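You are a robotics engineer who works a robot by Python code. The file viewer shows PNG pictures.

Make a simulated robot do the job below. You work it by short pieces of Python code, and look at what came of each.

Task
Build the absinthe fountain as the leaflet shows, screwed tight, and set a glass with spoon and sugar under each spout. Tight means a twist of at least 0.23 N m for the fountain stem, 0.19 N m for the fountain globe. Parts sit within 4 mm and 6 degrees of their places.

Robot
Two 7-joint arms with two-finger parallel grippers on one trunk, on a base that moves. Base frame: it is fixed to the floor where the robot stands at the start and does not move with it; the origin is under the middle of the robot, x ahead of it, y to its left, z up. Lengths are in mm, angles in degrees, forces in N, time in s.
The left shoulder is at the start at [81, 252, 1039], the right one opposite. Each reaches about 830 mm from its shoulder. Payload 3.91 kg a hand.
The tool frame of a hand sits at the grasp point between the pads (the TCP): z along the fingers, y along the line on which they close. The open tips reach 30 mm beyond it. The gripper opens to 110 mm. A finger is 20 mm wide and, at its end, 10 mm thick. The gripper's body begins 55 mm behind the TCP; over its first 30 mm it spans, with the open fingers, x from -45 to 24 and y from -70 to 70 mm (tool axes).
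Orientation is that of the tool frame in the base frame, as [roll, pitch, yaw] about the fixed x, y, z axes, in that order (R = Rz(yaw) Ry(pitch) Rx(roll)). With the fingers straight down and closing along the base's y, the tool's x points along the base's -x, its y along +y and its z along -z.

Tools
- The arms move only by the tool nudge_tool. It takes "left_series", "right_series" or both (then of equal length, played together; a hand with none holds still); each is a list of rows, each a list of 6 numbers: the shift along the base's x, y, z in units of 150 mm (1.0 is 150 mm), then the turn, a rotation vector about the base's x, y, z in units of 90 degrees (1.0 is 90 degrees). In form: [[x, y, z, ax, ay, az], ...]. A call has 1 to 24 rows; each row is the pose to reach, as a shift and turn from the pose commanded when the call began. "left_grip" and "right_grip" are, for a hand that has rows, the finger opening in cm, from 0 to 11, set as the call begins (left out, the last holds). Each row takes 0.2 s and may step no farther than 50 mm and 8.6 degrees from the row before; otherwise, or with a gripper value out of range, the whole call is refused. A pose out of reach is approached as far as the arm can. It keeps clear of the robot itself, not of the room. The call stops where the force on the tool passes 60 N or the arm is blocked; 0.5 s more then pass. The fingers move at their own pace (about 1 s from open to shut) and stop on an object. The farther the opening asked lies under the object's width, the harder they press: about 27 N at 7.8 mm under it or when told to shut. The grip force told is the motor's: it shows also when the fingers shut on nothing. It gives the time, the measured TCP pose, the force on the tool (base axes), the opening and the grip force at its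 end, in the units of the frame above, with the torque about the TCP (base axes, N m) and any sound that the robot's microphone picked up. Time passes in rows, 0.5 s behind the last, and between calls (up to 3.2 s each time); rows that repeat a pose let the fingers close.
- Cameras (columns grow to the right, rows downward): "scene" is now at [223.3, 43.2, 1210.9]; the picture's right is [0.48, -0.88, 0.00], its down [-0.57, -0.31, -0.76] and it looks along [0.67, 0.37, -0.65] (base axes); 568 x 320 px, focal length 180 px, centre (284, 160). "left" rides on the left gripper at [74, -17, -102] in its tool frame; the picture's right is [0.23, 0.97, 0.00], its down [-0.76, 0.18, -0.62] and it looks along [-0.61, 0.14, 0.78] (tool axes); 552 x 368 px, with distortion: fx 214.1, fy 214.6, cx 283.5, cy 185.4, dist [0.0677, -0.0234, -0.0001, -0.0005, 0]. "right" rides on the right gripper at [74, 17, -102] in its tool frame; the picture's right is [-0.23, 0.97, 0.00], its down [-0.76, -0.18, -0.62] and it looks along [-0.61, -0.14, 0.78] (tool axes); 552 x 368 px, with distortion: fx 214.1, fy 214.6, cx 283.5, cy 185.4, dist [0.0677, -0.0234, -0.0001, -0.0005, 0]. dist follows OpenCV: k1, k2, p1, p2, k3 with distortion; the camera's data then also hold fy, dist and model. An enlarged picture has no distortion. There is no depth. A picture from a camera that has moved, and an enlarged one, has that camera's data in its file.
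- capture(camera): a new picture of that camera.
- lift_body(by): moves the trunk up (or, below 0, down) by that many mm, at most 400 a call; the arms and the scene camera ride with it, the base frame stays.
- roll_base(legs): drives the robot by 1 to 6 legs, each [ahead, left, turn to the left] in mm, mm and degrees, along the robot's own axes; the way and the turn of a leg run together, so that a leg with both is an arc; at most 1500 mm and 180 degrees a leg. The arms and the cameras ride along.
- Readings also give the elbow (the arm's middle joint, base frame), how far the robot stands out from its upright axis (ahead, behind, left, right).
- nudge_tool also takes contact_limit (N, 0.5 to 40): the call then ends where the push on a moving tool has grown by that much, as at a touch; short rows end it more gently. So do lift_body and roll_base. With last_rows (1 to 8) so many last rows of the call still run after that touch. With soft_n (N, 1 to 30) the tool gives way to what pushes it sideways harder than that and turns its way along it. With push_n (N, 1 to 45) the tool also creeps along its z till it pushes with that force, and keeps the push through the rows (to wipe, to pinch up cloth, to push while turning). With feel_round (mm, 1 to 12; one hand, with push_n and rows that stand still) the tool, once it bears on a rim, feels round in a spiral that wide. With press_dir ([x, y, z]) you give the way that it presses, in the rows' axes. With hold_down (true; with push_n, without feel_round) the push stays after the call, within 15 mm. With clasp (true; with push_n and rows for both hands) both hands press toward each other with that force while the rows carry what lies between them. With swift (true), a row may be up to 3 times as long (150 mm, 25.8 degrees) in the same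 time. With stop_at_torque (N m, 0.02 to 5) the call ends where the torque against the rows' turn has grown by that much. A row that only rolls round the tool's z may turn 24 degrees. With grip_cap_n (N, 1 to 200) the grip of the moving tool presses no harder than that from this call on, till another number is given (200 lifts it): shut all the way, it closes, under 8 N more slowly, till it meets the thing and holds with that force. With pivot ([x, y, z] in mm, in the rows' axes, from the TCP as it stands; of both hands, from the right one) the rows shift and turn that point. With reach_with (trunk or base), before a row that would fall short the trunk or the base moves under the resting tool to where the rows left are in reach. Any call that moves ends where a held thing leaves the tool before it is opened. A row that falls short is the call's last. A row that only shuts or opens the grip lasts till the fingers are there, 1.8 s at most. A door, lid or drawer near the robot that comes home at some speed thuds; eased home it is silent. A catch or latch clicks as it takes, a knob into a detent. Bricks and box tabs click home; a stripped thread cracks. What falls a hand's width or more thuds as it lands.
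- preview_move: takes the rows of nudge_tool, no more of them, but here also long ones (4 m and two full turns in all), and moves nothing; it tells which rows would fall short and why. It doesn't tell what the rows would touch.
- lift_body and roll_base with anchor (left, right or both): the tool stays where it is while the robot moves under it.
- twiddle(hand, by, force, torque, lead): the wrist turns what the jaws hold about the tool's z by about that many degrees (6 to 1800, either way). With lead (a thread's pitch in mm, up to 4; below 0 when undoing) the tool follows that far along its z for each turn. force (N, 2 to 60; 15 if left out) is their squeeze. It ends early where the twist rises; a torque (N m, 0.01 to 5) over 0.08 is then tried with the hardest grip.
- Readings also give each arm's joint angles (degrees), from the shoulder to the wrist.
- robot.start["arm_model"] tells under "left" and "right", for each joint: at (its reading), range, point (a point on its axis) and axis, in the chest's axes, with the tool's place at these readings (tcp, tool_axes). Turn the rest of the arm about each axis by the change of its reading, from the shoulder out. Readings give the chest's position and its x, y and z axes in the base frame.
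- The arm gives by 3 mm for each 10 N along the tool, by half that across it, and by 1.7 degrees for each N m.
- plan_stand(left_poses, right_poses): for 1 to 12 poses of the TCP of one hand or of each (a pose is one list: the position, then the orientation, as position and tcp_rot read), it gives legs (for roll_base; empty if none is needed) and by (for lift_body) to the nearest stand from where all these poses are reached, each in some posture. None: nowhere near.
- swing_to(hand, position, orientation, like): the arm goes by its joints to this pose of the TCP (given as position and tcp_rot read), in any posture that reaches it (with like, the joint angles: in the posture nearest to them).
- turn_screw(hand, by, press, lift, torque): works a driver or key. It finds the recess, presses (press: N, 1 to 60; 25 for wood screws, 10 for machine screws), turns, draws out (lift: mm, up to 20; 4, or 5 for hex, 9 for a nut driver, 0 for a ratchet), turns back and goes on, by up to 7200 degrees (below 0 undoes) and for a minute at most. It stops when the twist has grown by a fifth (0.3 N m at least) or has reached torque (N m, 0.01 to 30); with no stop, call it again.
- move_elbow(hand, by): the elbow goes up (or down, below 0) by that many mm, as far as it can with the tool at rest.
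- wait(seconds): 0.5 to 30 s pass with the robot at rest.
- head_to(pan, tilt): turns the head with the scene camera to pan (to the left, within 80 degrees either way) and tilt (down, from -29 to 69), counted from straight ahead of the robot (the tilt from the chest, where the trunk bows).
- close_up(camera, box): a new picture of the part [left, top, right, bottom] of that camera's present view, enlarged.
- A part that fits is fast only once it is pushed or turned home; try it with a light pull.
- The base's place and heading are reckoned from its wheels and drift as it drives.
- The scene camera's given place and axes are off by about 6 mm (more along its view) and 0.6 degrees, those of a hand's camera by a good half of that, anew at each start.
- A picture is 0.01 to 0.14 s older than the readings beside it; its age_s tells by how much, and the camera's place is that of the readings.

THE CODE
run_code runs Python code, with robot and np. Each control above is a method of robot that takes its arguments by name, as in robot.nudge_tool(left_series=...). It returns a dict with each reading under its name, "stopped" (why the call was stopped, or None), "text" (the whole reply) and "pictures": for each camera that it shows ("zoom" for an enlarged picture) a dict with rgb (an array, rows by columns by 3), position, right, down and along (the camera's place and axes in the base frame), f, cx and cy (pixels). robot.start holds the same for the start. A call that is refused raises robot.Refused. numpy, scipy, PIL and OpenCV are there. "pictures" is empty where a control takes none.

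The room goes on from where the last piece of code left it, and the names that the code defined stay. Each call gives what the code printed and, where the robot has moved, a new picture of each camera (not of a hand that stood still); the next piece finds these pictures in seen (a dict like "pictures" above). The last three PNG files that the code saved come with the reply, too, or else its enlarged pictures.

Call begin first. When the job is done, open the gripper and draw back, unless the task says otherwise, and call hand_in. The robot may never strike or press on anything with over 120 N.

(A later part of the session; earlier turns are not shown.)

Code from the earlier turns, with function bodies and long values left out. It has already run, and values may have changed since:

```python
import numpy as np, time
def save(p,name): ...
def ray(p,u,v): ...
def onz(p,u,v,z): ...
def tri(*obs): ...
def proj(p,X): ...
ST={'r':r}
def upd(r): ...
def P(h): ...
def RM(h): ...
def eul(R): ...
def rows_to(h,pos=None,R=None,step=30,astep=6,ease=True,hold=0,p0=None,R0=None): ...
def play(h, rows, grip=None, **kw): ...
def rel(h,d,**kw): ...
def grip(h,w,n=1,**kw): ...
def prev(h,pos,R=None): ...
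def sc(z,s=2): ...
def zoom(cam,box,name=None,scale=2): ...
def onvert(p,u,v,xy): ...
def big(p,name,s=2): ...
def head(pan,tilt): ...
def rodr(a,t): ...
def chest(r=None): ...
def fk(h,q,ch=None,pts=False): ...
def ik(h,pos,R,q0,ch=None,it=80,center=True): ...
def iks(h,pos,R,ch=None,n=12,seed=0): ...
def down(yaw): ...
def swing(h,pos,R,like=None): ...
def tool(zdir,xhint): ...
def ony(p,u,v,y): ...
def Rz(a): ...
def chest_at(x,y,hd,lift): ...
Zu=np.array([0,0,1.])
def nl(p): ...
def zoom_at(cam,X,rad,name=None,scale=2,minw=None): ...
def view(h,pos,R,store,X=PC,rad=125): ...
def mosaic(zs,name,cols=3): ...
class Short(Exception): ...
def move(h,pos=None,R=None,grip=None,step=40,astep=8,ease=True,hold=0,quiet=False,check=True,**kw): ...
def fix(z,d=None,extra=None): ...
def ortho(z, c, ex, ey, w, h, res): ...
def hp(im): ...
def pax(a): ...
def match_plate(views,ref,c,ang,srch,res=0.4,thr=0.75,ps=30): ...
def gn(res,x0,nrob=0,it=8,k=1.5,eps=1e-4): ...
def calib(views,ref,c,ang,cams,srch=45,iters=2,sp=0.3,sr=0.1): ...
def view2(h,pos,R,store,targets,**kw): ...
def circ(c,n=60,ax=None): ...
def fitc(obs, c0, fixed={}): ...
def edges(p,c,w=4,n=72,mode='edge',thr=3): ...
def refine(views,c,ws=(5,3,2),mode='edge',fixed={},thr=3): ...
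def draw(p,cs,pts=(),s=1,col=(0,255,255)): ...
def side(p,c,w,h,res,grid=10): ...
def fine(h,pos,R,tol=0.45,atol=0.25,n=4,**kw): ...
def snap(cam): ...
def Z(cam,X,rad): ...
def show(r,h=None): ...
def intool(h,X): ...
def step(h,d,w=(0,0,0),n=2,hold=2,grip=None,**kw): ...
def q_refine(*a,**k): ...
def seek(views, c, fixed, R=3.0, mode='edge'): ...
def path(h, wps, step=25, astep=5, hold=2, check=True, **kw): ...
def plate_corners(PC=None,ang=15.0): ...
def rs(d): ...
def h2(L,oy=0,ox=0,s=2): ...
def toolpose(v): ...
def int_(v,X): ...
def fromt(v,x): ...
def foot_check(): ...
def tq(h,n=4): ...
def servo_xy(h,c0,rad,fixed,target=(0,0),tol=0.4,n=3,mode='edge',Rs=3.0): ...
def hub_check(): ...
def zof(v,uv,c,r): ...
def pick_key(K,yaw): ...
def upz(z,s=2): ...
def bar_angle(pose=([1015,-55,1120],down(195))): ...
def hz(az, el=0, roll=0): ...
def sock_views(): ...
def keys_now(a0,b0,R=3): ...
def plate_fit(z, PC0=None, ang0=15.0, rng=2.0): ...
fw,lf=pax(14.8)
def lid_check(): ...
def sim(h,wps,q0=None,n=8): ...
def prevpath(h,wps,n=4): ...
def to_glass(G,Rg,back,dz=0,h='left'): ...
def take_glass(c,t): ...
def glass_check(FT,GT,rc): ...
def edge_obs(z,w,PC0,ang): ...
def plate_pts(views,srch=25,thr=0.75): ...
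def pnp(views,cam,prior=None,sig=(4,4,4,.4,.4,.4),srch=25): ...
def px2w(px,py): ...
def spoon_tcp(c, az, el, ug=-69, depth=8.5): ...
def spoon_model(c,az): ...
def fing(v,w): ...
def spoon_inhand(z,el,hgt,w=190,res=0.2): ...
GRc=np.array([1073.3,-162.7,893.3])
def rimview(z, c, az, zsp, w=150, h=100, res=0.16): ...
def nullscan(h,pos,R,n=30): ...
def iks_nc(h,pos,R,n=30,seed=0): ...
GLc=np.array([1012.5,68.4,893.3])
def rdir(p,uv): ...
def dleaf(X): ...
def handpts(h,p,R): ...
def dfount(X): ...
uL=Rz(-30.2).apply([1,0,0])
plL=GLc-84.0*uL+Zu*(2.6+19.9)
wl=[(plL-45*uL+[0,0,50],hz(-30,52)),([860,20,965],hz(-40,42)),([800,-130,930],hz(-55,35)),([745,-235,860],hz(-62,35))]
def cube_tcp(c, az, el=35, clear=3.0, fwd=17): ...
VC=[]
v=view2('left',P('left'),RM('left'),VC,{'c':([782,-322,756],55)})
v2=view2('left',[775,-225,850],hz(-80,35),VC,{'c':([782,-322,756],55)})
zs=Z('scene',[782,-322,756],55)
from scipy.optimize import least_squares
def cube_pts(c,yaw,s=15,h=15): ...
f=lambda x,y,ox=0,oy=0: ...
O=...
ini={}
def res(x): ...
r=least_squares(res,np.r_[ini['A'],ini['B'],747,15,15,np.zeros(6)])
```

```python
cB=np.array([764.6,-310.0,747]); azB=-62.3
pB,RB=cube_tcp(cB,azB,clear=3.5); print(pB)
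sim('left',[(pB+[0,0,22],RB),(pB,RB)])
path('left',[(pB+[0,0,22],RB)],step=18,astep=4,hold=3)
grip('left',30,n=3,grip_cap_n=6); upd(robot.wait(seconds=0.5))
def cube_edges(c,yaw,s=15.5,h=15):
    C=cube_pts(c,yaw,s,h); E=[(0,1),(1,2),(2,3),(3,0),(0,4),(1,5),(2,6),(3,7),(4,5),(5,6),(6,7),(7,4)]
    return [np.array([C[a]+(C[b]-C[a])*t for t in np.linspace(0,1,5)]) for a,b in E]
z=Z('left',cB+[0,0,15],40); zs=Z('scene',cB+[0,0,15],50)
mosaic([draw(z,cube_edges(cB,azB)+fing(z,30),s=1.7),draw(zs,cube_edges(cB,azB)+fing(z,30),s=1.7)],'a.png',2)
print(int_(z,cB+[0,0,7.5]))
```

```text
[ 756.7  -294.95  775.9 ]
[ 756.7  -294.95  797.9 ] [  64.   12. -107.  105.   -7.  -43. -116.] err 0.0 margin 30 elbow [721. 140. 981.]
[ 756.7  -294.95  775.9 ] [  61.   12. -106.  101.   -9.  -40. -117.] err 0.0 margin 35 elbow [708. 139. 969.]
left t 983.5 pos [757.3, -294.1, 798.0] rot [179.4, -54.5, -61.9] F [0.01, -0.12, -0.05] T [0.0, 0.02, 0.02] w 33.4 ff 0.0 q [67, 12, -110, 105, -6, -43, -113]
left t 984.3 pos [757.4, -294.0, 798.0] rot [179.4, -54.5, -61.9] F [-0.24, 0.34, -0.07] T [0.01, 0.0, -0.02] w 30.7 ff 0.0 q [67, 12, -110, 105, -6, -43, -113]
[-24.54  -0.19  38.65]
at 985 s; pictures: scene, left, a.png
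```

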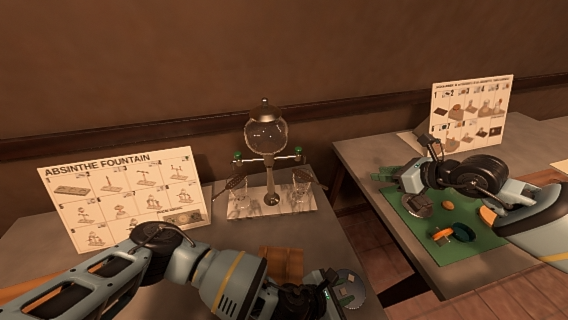

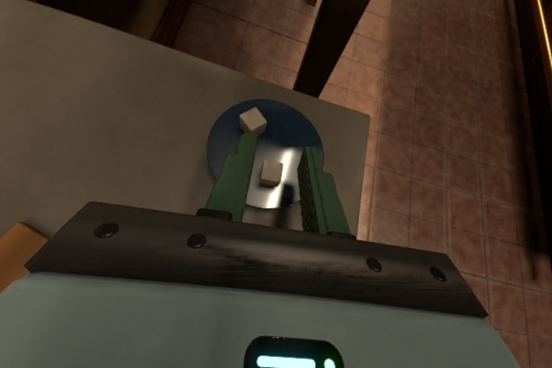

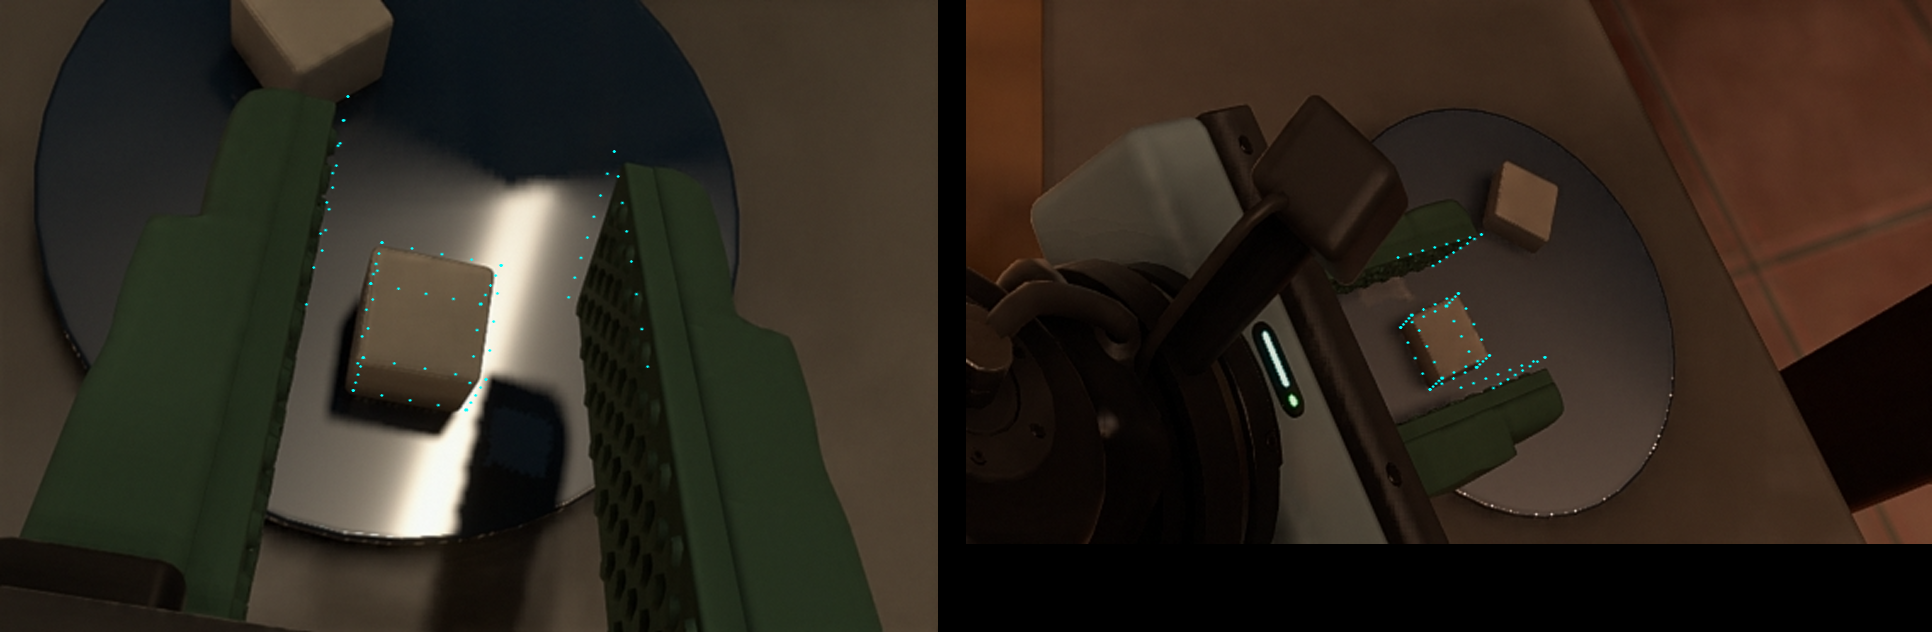

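```python
pB=pB+RB.apply([0,-0.5,0])
move('left',pB+[0,0,3],RB,step=6,hold=3)
r=step('left',[0,0,-10],n=16,hold=2,contact_limit=1.5); show(r,'left')
zt=P('left')[2]
r=step('left',[0,0,3],n=2,hold=3); show(r,'left'); upd(robot.wait(seconds=0.5))
z=Z('left',cB+[0,0,10],32); zs=Z('scene',cB+[0,0,15],50)
mosaic([draw(z,cube_edges(cB,azB)+fing(z,30.7),s=1.7),draw(zs,cube_edges(cB,azB)+fing(z,30.7),s=1.7)],'a.png',2)
print(int_(z,cB+[0,0,7.5]))
```

```text
left t 986.5 pos [757.3, -295.0, 779.4] rot [180.0, -55.2, -62.4] F [-0.34, 0.14, -0.37] T [-0.05, -0.01, 0.05] w 30.7 ff 0.0 q [64, 12, -110, 102, -10, -41, -112]
left t 989.5 pos [758.1, -294.2, 772.7] rot [180.0, -55.2, -62.4] F [-0.2, -0.5, 1.4] T [-0.03, 0.01, -0.01] w 30.7 ff 0.1 q [64, 12, -110, 101, -11, -40, -112]
  STOP: stopped in row 12 (left hand): the force on the tool changed by as much as was asked; the commanded pose now lies on the row's line, as far along as the tool got {'stopped in row 12 (left hand)': "the force on the tool changed by as much as was asked; the commanded pose now lies on the row's line, as far along as the tool got"}
left t 990.5 pos [757.6, -295.1, 775.1] rot [180.0, -55.2, -62.4] F [-0.01, -0.07, -0.04] T [-0.02, -0.01, 0.01] w 30.7 ff 0.0 q [64, 12, -110, 101, -11, -40, -112]
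[-5.8  -0.   26.09]
at 991 s; pictures: scene, left, a.png
```

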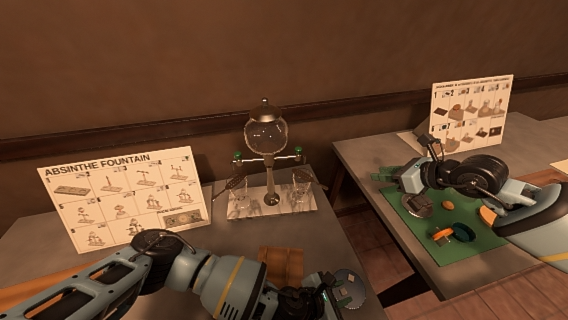

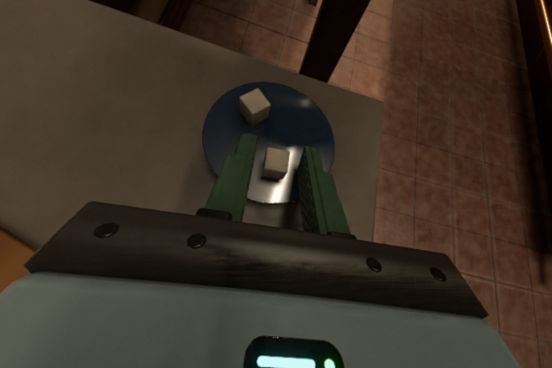

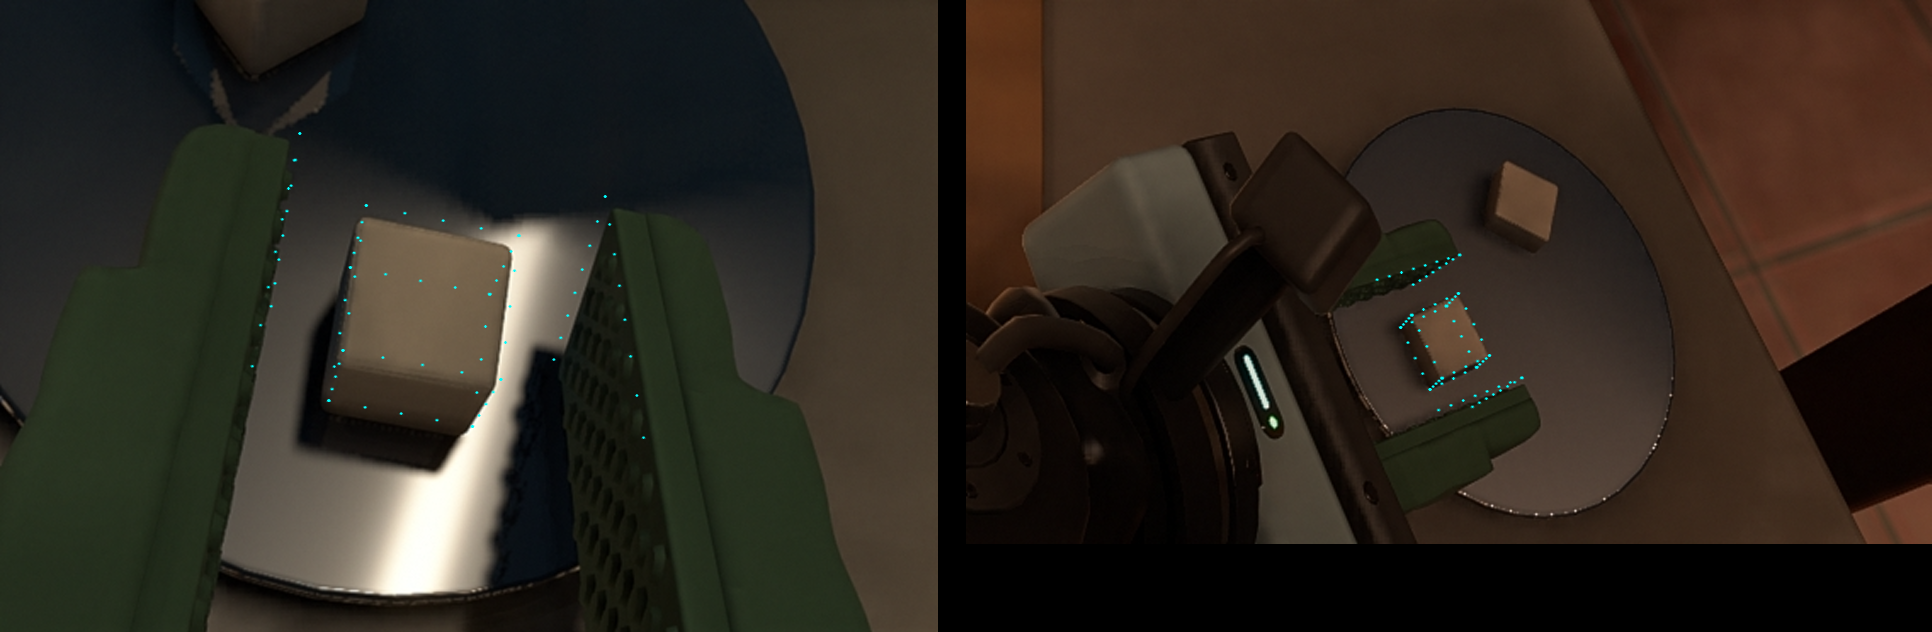

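```python
step('left',RB.apply([0,-0.4,0]),n=1,hold=1)
grip('left',0,n=1,grip_cap_n=6)
r=upd(robot.wait(seconds=0.8)); show(r,'left')
za=Z('left',cB+[0,0,10],32); pgB=P('left').copy()
r=step('left',[0,0,25],n=5,hold=2); show(r,'left')
r=upd(robot.wait(seconds=0.5)); show(r,'left')
zb=Z('left',cB+[0,0,35],32)
def incube(z,el,fwd,lat,drop,yaw=0,s=15.5,h=15):
    # cube model riding in the hand: centre of underside fwd ahead, lat along tool y, drop below TCP
    p,R=toolpose(z); e=np.radians(el)
    f=R.apply([np.sin(e),0,np.cos(e)]); up=R.apply([np.cos(e),0,-np.sin(e)]); yy=R.apply([0,1,0])
    M=np.c_[f,-yy,up]; c=p+fwd*f+lat*yy-drop*up
    return [c+E@M.T for E in cube_edges([0,0,0],yaw,s,h)]
mosaic([draw(x,incube(x,35,15.7,0,28.1),s=1.7) for x in (za,zb)],'a.png',2)
```

```text
left t 993.1 pos [757.5, -294.4, 775.8] rot [180.0, -55.2, -62.4] F [0.11, -0.13, 0.07] T [-0.01, -0.01, 0.02] w 15.4 ff 4.8 q [64, 12, -110, 101, -10, -40, -112]
left t 993.9 pos [757.5, -294.4, 775.8] rot [180.0, -55.2, -62.4] F [-0.28, 0.02, -0.3] T [0.01, -0.01, -0.01] w 15.4 ff 4.7 q [64, 12, -110, 101, -10, -40, -112]
left t 995.5 pos [757.0, -293.6, 800.8] rot [180.0, -55.2, -62.4] F [-0.1, 0.16, 0.07] T [-0.02, -0.01, -0.02] w 15.4 ff 5.9 q [67, 12, -110, 106, -7, -44, -113]
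left t 996.0 pos [757.1, -293.6, 801.0] rot [180.0, -55.2, -62.4] F [0.19, -0.18, -0.09] T [0.05, -0.02, 0.02] w 15.4 ff 5.4 q [67, 12, -110, 106, -7, -44, -113]
at 996 s; pictures: scene, left, a.png
```

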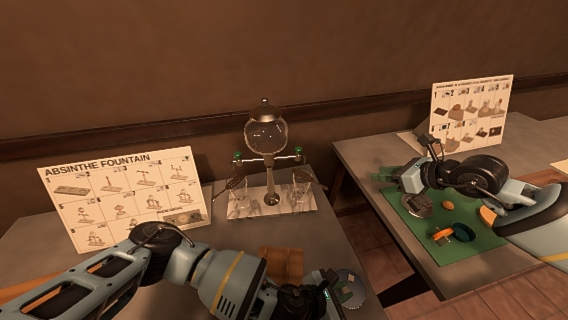

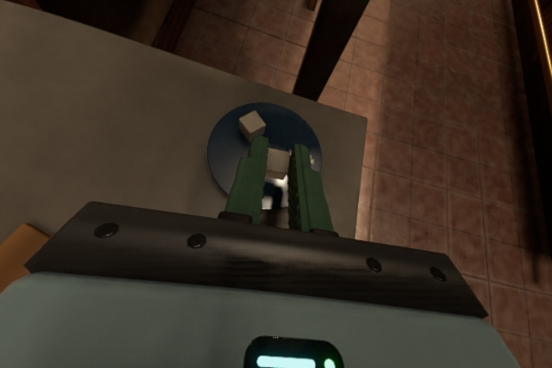

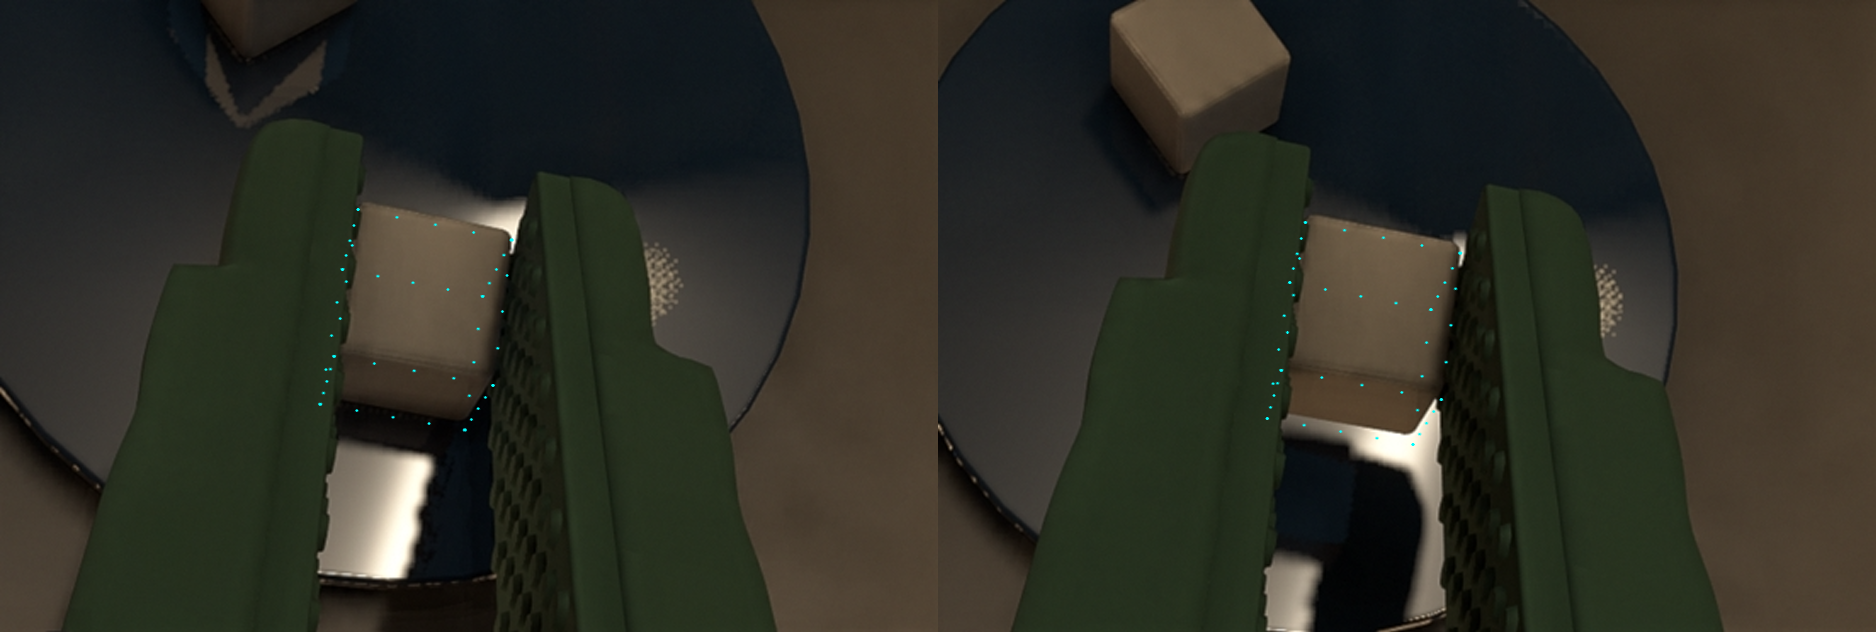

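```python
RS=hz(14.8,35); ZS=896.0
plB=np.r_[GLc[:2],ZS]-16.6*fw+Zu*28.5; print(plB)
wl=[(pB+[10,10,90],RB),([850,-190,930],hz(-35,35)),([905,-40,940],hz(0,35)),(plB-65*fw+[0,0,12],RS)]
sim('left',wl+[(plB+[0,0,8],RS)])
for p,R in wl+[(plB+[0,0,8],RS)]:
    g,cm=handpts('left',np.array(p,float),R); print(dleaf(np.r_[g,cm]).min().round(),dfount(np.r_[g,cm]).min().round())
print(prevpath('left',wl+[(plB+[0,0,8],RS)]))
path('left',wl,step=20,astep=4.5)
upd(robot.wait(seconds=0.5))
z=Z('left',np.r_[GLc[:2],ZS]-20*fw,70)
s,o=spoon_model(np.r_[GLc[:2],ZS],-30.2)
mosaic([draw(z,incube(z,35,16.6,0,28.5)+[np.r_[GLc,35.85]],np.r_[s,o],s=2.5)],'a.png',1)
```

```text
[996.45  64.16 924.5 ]
[ 767.14 -284.72  865.9 ] [  73.   14. -106.  116.    2.  -49. -117.] err 0.0 margin 28 elbow [ 752.  153. 1021.]
[ 850. -190.  930.] [  74.   24.  -95.  126.    4.  -71. -108.] err 0.0 margin 18 elbow [ 744.  207. 1040.]
[905. -40. 940.] [ 68.  36. -83. 128.  -0. -90. -97.] err 0.0 margin 15 elbow [ 703.  265. 1034.]
[933.61  47.56 936.5 ] [ 66.  43. -77. 125.   1. -92. -93.] err 0.0 margin 16 elbow [ 678.  298. 1043.]
[996.45  64.16 932.5 ] [ 71.  41. -77. 113.   6. -82. -95.] err 0.0 margin 20 elbow [ 696.  294. 1059.]
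368.0 242.0
315.0 143.0
222.0 83.0
166.0 81.0
114.0 35.0
every row is in reach
left t 1002.2 pos [933.3, 47.3, 936.4] rot [-179.5, -55.0, 14.5] F [0.02, -0.18, 0.01] T [-0.02, 0.01, 0.01] w 15.4 ff 5.0 q [73, 43, -85, 125, 4, -92, -88]
at 1003 s; pictures: scene, left, a.png
```

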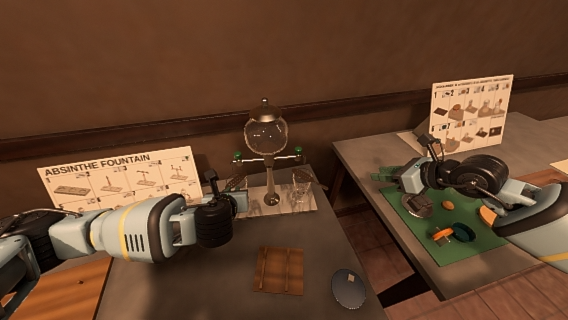

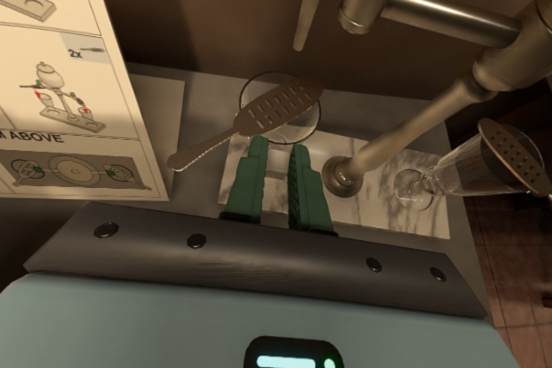

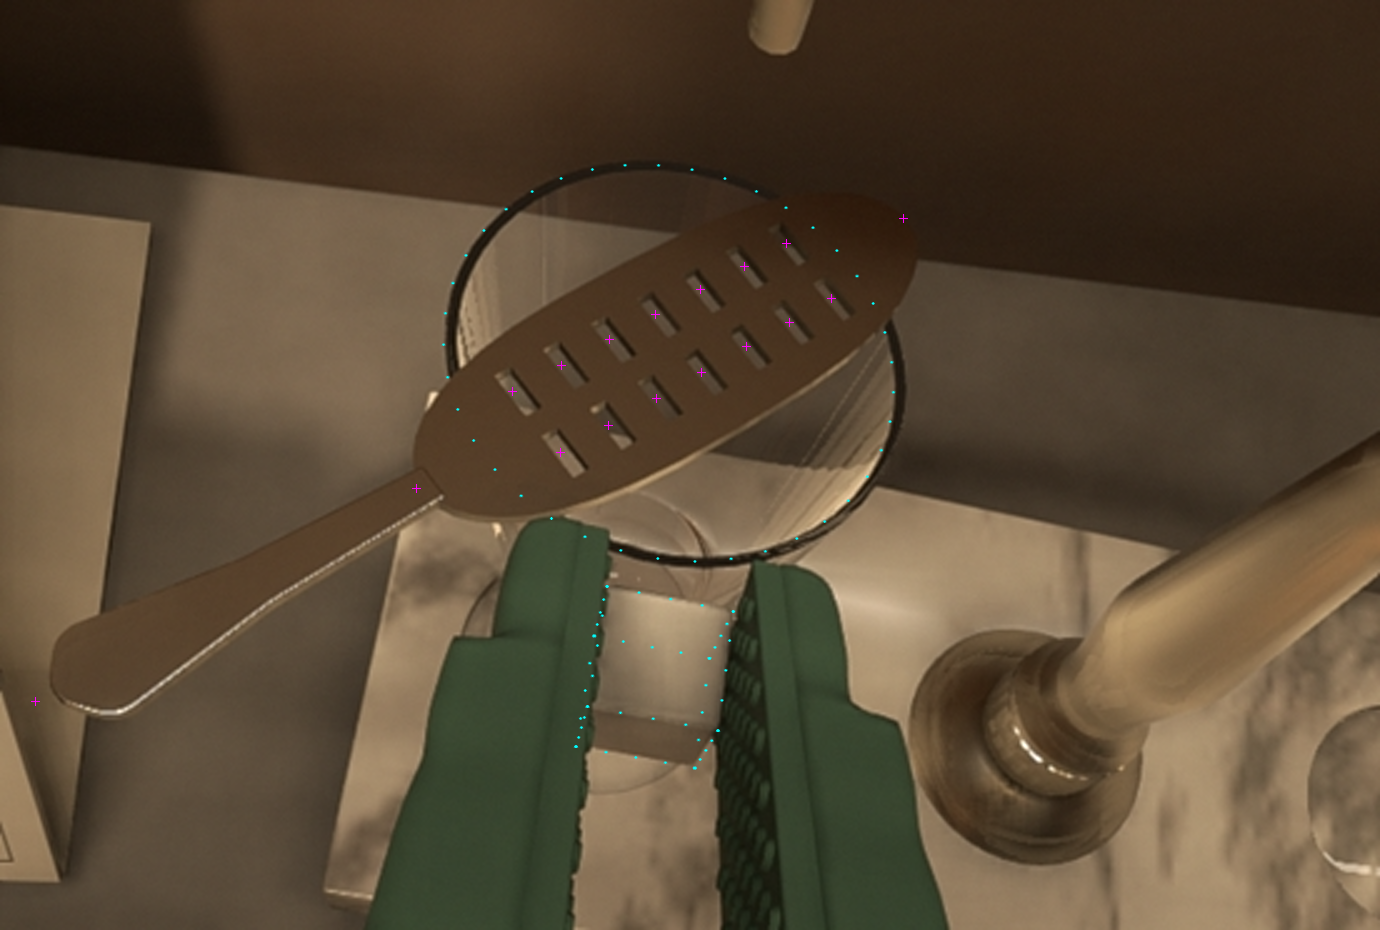

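```python
plB2=plB-0.5*lf
move('left',plB2+[0,0,8],RS,step=10,hold=2)
move('left',plB2+[0,0,5],RS,step=3,hold=3); upd(robot.wait(seconds=0.5))
def sugarview(z,G,azs,el=35,fwd=16.6,drop=28.5,own=True):
    s,o=spoon_model(np.r_[G[:2],ZS],azs)
    im=draw(z,[np.r_[G,35.85]],np.r_[s,o],s=1.7)
    return im
z=Z('left',np.r_[GLc[:2],ZS],48); zs=Z('scene',np.r_[GLc[:2],ZS+20],70)
s,o=spoon_model(np.r_[GLc[:2],ZS],-30.2)
cu=incube(z,35,16.6,0,28.5)
mosaic([draw(z,cu+[np.r_[GLc,35.85]],np.r_[s,o],s=1.7),draw(zs,cu+[np.r_[GLc,35.85]],np.r_[s,o],s=1.7)],'a.png',2)
cc=np.mean([e for E in cu for e in E],0); print('cube centre - glass centre (fw,lf,z bottom)',(cc-GLc)@fw,(cc-GLc)@lf,cc[2]-7.5)
```

```text
left t 1005.2 pos [996.5, 63.1, 931.9] rot [179.5, -54.9, 15.1] F [0.05, 0.38, 0.06] T [0.01, -0.04, -0.05] w 15.4 ff 5.6 q [76, 42, -84, 113, 8, -81, -90]
left t 1006.3 pos [997.1, 63.2, 928.8] rot [-179.7, -55.1, 14.4] F [0.22, -0.2, -0.02] T [-0.01, -0.01, 0.04] w 15.4 ff 5.5 q [76, 42, -84, 113, 8, -81, -91]
cube centre - glass centre (fw,lf,z bottom) -0.7242729255845315 -0.9211652484386115 900.41318231536
at 1007 s; pictures: scene, left, a.png
```

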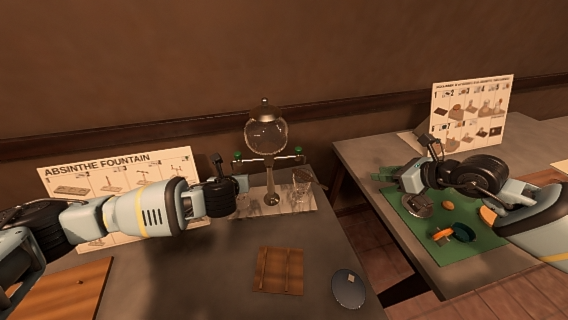

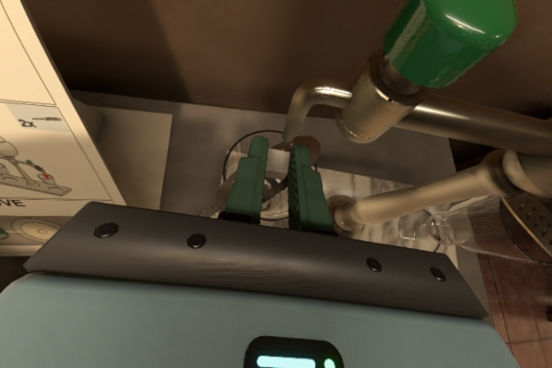

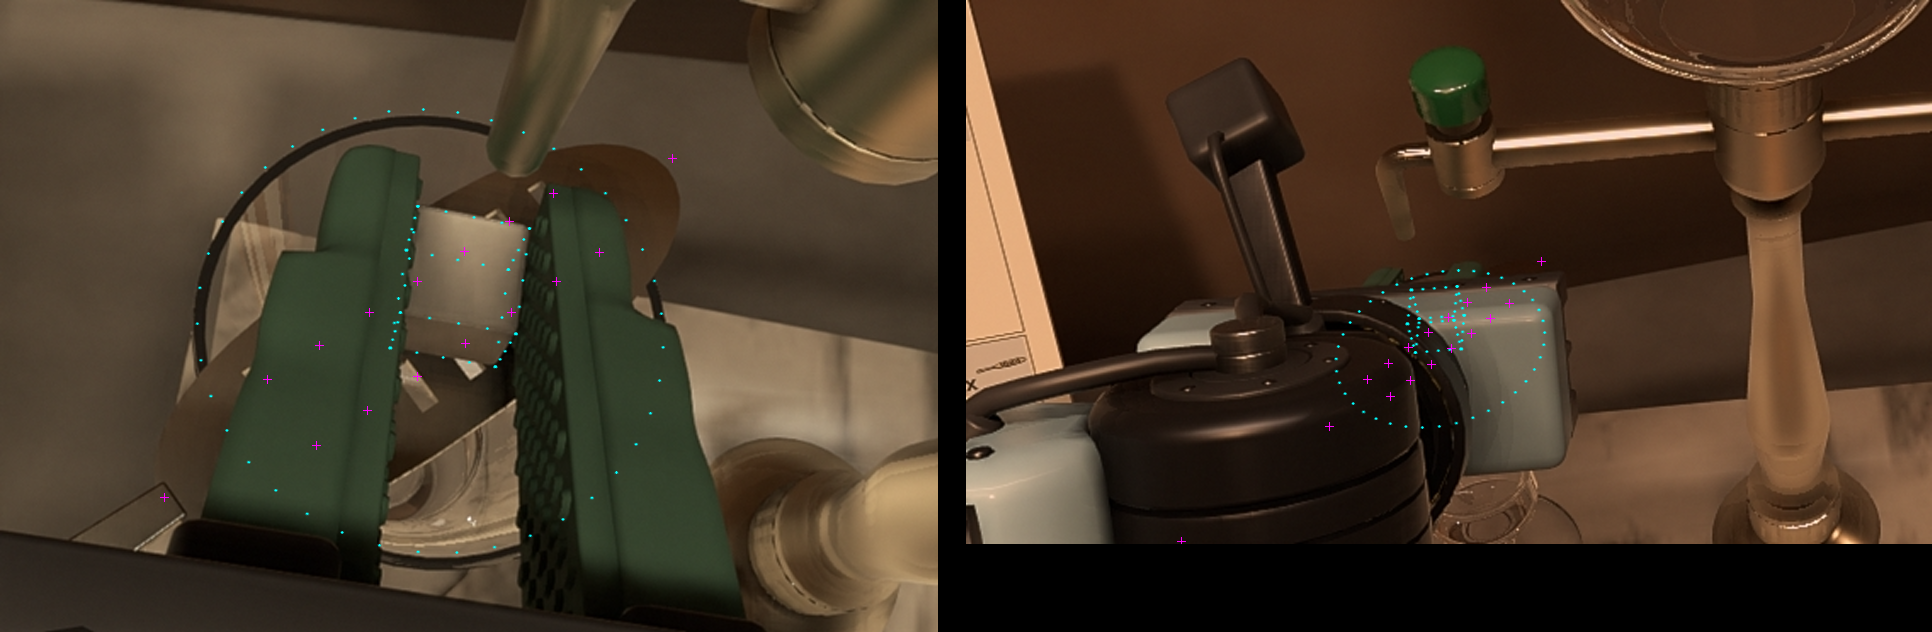

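```python
step('left',-0.9*fw+0.8*lf+[0,0,-1],n=2,hold=2)
r=step('left',[0,0,-5.5],n=16,hold=2,contact_limit=0.9); show(r,'left')
r=upd(robot.wait(seconds=0.7)); show(r,'left')
z=Z('left',np.r_[GLc[:2],ZS],48)
cu=incube(z,35,16.6,0,28.5)
mosaic([draw(z,cu+[np.r_[GLc,35.85]],np.r_[s,o],s=2)],'a.png',1)
cc=np.mean([e for E in cu for e in E],0); print('cube centre - glass centre (fw,lf,z bottom)',(cc-GLc)@fw,(cc-GLc)@lf,cc[2]-7.5)
```

```text
left t 1011.5 pos [997.3, 64.4, 922.9] rot [-179.7, -55.1, 14.4] F [0.21, -0.37, 0.6] T [-0.01, 0.01, 0.01] w 15.4 ff 5.4 q [76, 42, -84, 112, 7, -81, -90]
left t 1012.2 pos [997.2, 64.4, 922.9] rot [-179.7, -55.1, 14.4] F [0.1, 0.04, 0.43] T [-0.01, -0.05, -0.01] w 15.4 ff 5.2 q [76, 42, -84, 112, 7, -81, -90]
cube centre - glass centre (fw,lf,z bottom) 1.2587699742049596 -0.31672477374564323 895.6277561463755
at 1012 s; pictures: scene, left, a.png
```

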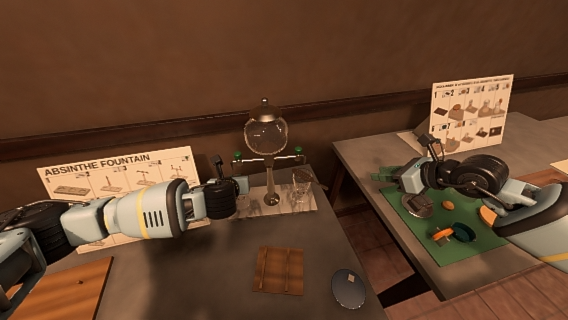

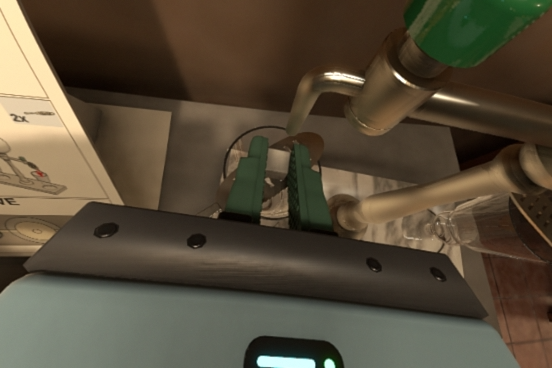

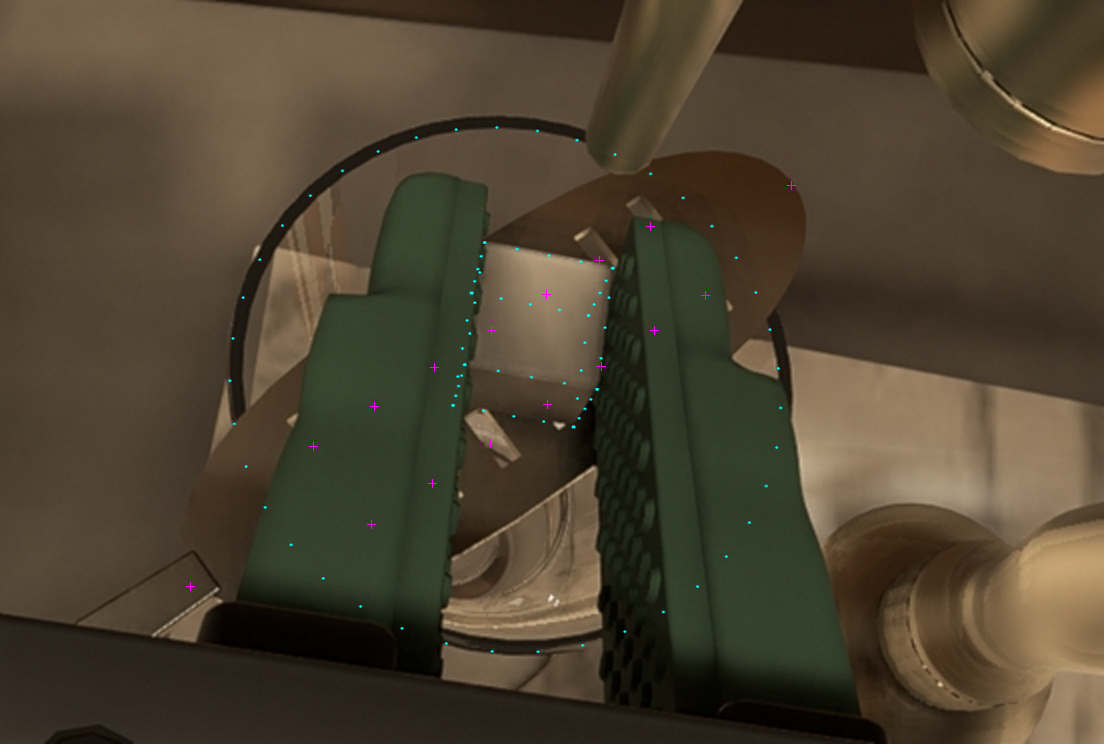

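```python
grip('left',19.5,n=4)
grip('left',30,n=3)
z1=Z('left',np.r_[GLc[:2],ZS],48)
r=step('left',-6*fw+[0,0,7],n=4,hold=1); show(r,'left')
move('left',plB-70*fw+[0,0,14],RS,step=12,hold=2); upd(robot.wait(seconds=0.5))
z2=Z('left',np.r_[GLc[:2],ZS]-5*fw,50); 
tgt=cube_edges(np.r_[GLc[:2],ZS],14.8)
mosaic([draw(x,tgt+[np.r_[GLc,35.85]],np.r_[s,o],s=1.7) for x in(z1,z2)],'a.png',2)
```

```text
left t 1013.2 pos [997.2, 64.4, 922.8] rot [-179.7, -55.1, 14.4] F [0.1, 0.26, 0.27] T [-0.02, 0.01, 0.0] w 19.8 ff 0.1 q [76, 42, -84, 112, 7, -81, -90]
left t 1014.2 pos [997.2, 64.4, 922.9] rot [-179.7, -55.1, 14.4] F [-0.1, 0.07, -0.13] T [0.01, 0.0, 0.0] w 29.4 ff 0.1 q [76, 42, -84, 112, 7, -81, -90]
left t 1015.5 pos [990.7, 63.4, 929.8] rot [-179.6, -55.1, 14.4] F [-0.3, 0.2, -1.0] T [-0.01, 0.0, -0.01] w 29.4 ff 0.1 q [76, 42, -84, 114, 7, -82, -90]
left t 1017.8 pos [928.2, 46.0, 939.3] rot [-179.6, -55.0, 14.5] F [-0.52, 0.08, 0.44] T [-0.01, 0.04, -0.05] w 29.4 ff 0.0 q [73, 44, -85, 126, 4, -93, -88]
at 1018 s; pictures: scene, left, a.png
```

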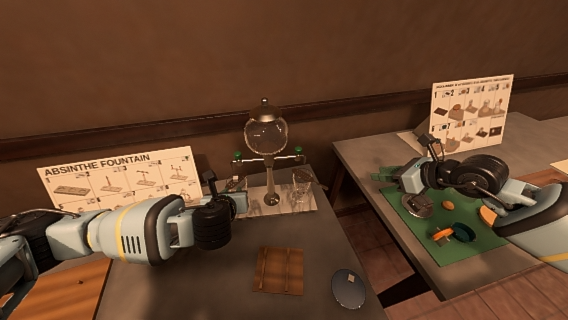

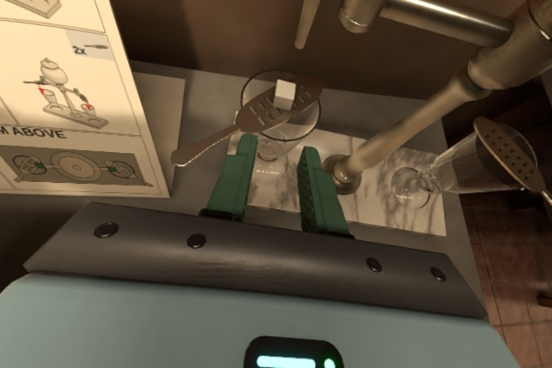

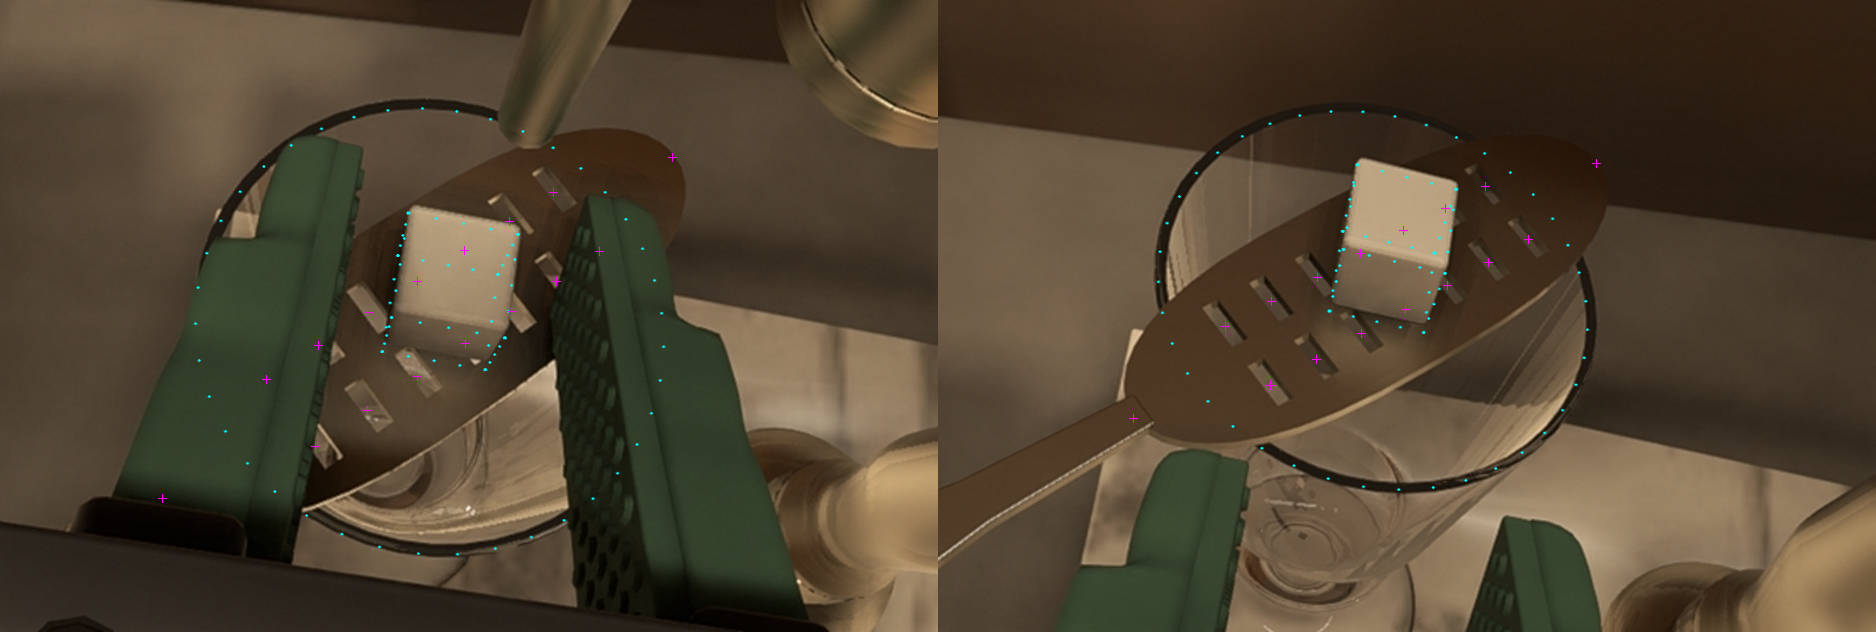

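```python
cA=np.array([802.0,-336.2,747])
plA=np.r_[GRc[:2],ZS]-16.6*fw+Zu*28.5
for azA in (-19.9,-109.9):
    pA,RA=cube_tcp(cA,azA,clear=3.2)
    w1=[([895,-30,945],hz(0,35)),([850,-190,930],hz(-25 if azA>-50 else -55,35)),(pA+[10,15,90],RA),(pA,RA)]
    w2=[(pA+[10,15,90],RA),([900,-260,935],hz(-10 if azA>-50 else -40,35)),(plA-65*fw+[0,0,14],RS),(plA+[0,0,8],RS)]
    print(azA); sim('left',w1+w2); print(prevpath('left',w1)); 
    try: print(prevpath('left',w1+w2,n=3))
    except Exception as e: print(e)
print({k:v for k,v in ST['r'].items() if 'stands' in k or 'chest' in k})
```

```text
-19.9
[895. -30. 945.] [ 68.  38. -83. 131.  -0. -91. -97.] err 0.0 margin 13 elbow [ 697.  275. 1038.]
[ 850. -190.  930.] [  68.   20.  -91.  125.   -1.  -82. -107.] err 0.0 margin 13 elbow [ 733.  182. 1009.]
[ 796.02 -315.41  865.6 ] [  49.   -3.  -91.  102.  -20.  -86. -108.] err 0.0 margin 20 elbow [664.  43. 932.]
[ 786.02 -330.41  775.6 ] [  37.   -5.  -87.   85.  -33.  -70. -107.] err 0.0 margin 18 elbow [600.  28. 904.]
[ 796.02 -315.41  865.6 ] [  42.   -4.  -85.  102.  -25.  -83. -116.] err 0.0 margin 18 elbow [630.  40. 914.]
[ 900. -260.  935.] [  60.   -0.  -80.  104.   -9.  -91. -110.] err 0.0 margin 20 elbow [720.  66. 974.]
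[ 994.41 -183.54  938.5 ] [ 69.   0. -77.  89.  -5. -98. -97.] err 0.0 margin 17 elbow [ 755.   70. 1013.]
[1057.25 -166.94  932.5 ] [ 78.   1. -81.  77.   4. -87. -93.] err 0.0 margin 19 elbow [ 780.   75. 1052.]
every row is in reach
every row is in reach
-109.9
[895. -30. 945.] [ 68.  38. -83. 131.  -0. -91. -97.] err 0.0 margin 13 elbow [ 697.  275. 1038.]
[ 850. -190.  930.] [  84.   31. -100.  124.   15.  -46. -120.] err 0.0 margin 12 elbow [ 753.  242. 1088.]
[ 817.79 -305.22  865.6 ] [ 100.    2. -124.   85.  -15.   21.  -96.] err 0.0 margin 20 elbow [ 816.   88. 1152.]
[ 807.79 -320.22  775.6 ] [ 67.   4. -93.  70. -71.  39. -74.] err 0.0 margin 26 elbow [741.  88. 995.]
[ 817.79 -305.22  865.6 ] [ 70.   9. -84.  85. -83.  47. -57.] err 0.0 margin 28 elbow [ 751.  123. 1012.]
[ 900. -260.  935.] [  64.   12.  -78.  110. -164.   65.   49.] err 27.1 margin 0 elbow [730. 140. 990.]
[ 994.41 -183.54  938.5 ] [ 105.   -4. -117.   89. -144.   87.  121.] err 0.0 margin 0 elbow [ 819.   51. 1187.]
[1057.25 -166.94  932.5 ] [ 104.   -3. -117.   77. -145.   77.  114.] err 0.0 margin 19 elbow [ 819.   55. 1179.]
every row is in reach
every row is in reach
{'stands out': [582.0, 280.0, 526.0, 607.0], 'chest position': [482.7, -169.3, 1219.5], 'chest axes': [[0.9523, 0.0531, -0.3006], [-0.0556, 0.9985, 0.0], [0.3002, 0.0167, 0.9537]]}
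at 1018 s; pictures: scene
```

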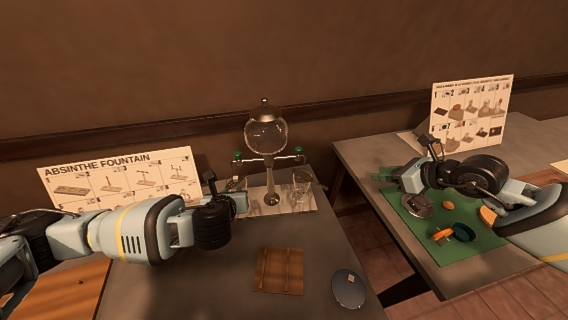

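```python
azA=-19.9; pA,RA=cube_tcp(cA,azA,clear=3.2)
w1=[([895,-30,945],hz(0,35)),([850,-190,930],hz(-25,35)),(pA+[10,15,90],RA),(pA+[0,0,24],RA)]
path('left',w1,step=22,astep=5,hold=3); print(ST['r']['left_elbow'])
upd(robot.wait(seconds=0.5))
z=Z('left',cA+[0,0,15],40); zs=Z('scene',cA+[0,0,15],50)
mosaic([draw(z,cube_edges(cA,azA)+fing(z,29.4),s=1.7),draw(zs,cube_edges(cA,azA)+fing(z,29.4),s=1.7)],'a.png',2)
print(int_(z,cA+[0,0,7.5]))
```

```text
left t 1024.4 pos [787.3, -332.6, 800.0] rot [-179.6, -55.0, -20.3] F [0.09, 0.38, -0.43] T [0.0, 0.0, 0.02] w 29.4 ff 0.1 q [58, -8, -107, 90, -14, -82, -88]
[697.7, 18.5, 960.5]
[-28.17  -0.98  39.63]
at 1025 s; pictures: scene, left, a.png
```

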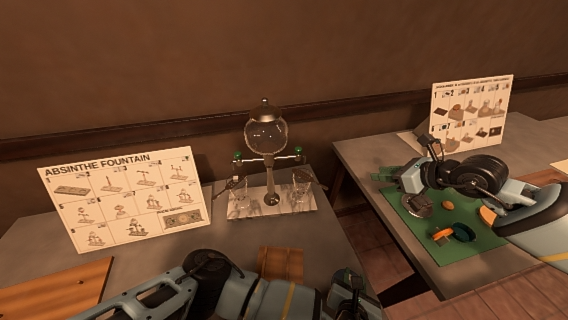

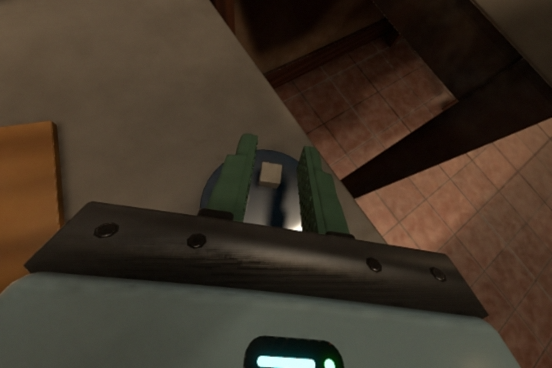

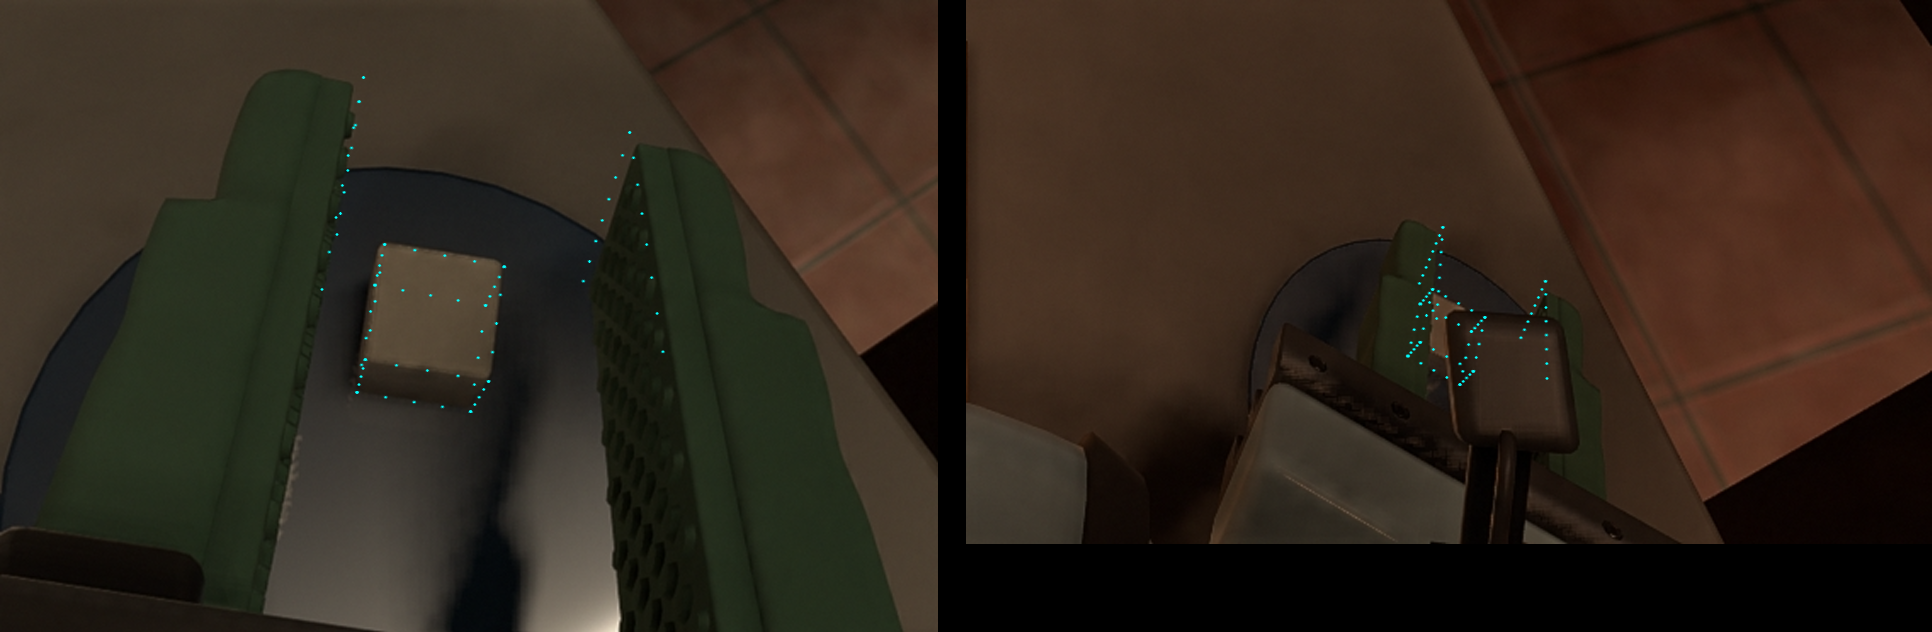

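```python
move('left',pA+[0,0,3],RA,step=6,hold=3)
r=step('left',[0,0,-10],n=16,hold=2,contact_limit=1.5); show(r,'left')
r=step('left',[0,0,3],n=2,hold=3); show(r,'left'); upd(robot.wait(seconds=0.5))
z=Z('left',cA+[0,0,10],32)
mosaic([draw(z,cube_edges(cA,azA)+fing(z,29.4),s=1.7),draw(z,incube(z,35,16.6,0,28.5),s=1.7)],'a.png',2)
print(int_(z,cA+[0,0,7.5]))
```

```text
left t 1026.8 pos [785.1, -328.7, 777.3] rot [-179.7, -55.1, -19.8] F [0.3, 0.07, 0.16] T [0.04, -0.01, 0.01] w 29.4 ff 0.0 q [57, -8, -108, 86, -16, -80, -86]
left t 1029.4 pos [784.8, -329.4, 772.4] rot [-179.6, -55.0, -19.8] F [-0.2, 0.5, 0.7] T [-0.03, -0.02, 0.01] w 29.4 ff 0.0 q [56, -8, -109, 85, -16, -80, -86]
  STOP: stopped in row 10 (left hand): the force on the tool changed by as much as was asked; the commanded pose now lies on the row's line, as far along as the tool got {'stopped in row 10 (left hand)': "the force on the tool changed by as much as was asked; the commanded pose now lies on the row's line, as far along as the tool got"}
left t 1030.4 pos [784.3, -329.2, 774.8] rot [-179.5, -55.1, -19.8] F [0.21, 0.0, -0.67] T [0.04, 0.0, -0.02] w 29.4 ff 0.1 q [56, -8, -108, 85, -16, -80, -86]
[-5.61  0.95 26.66]
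at 1031 s; pictures: scene, left, a.png
```

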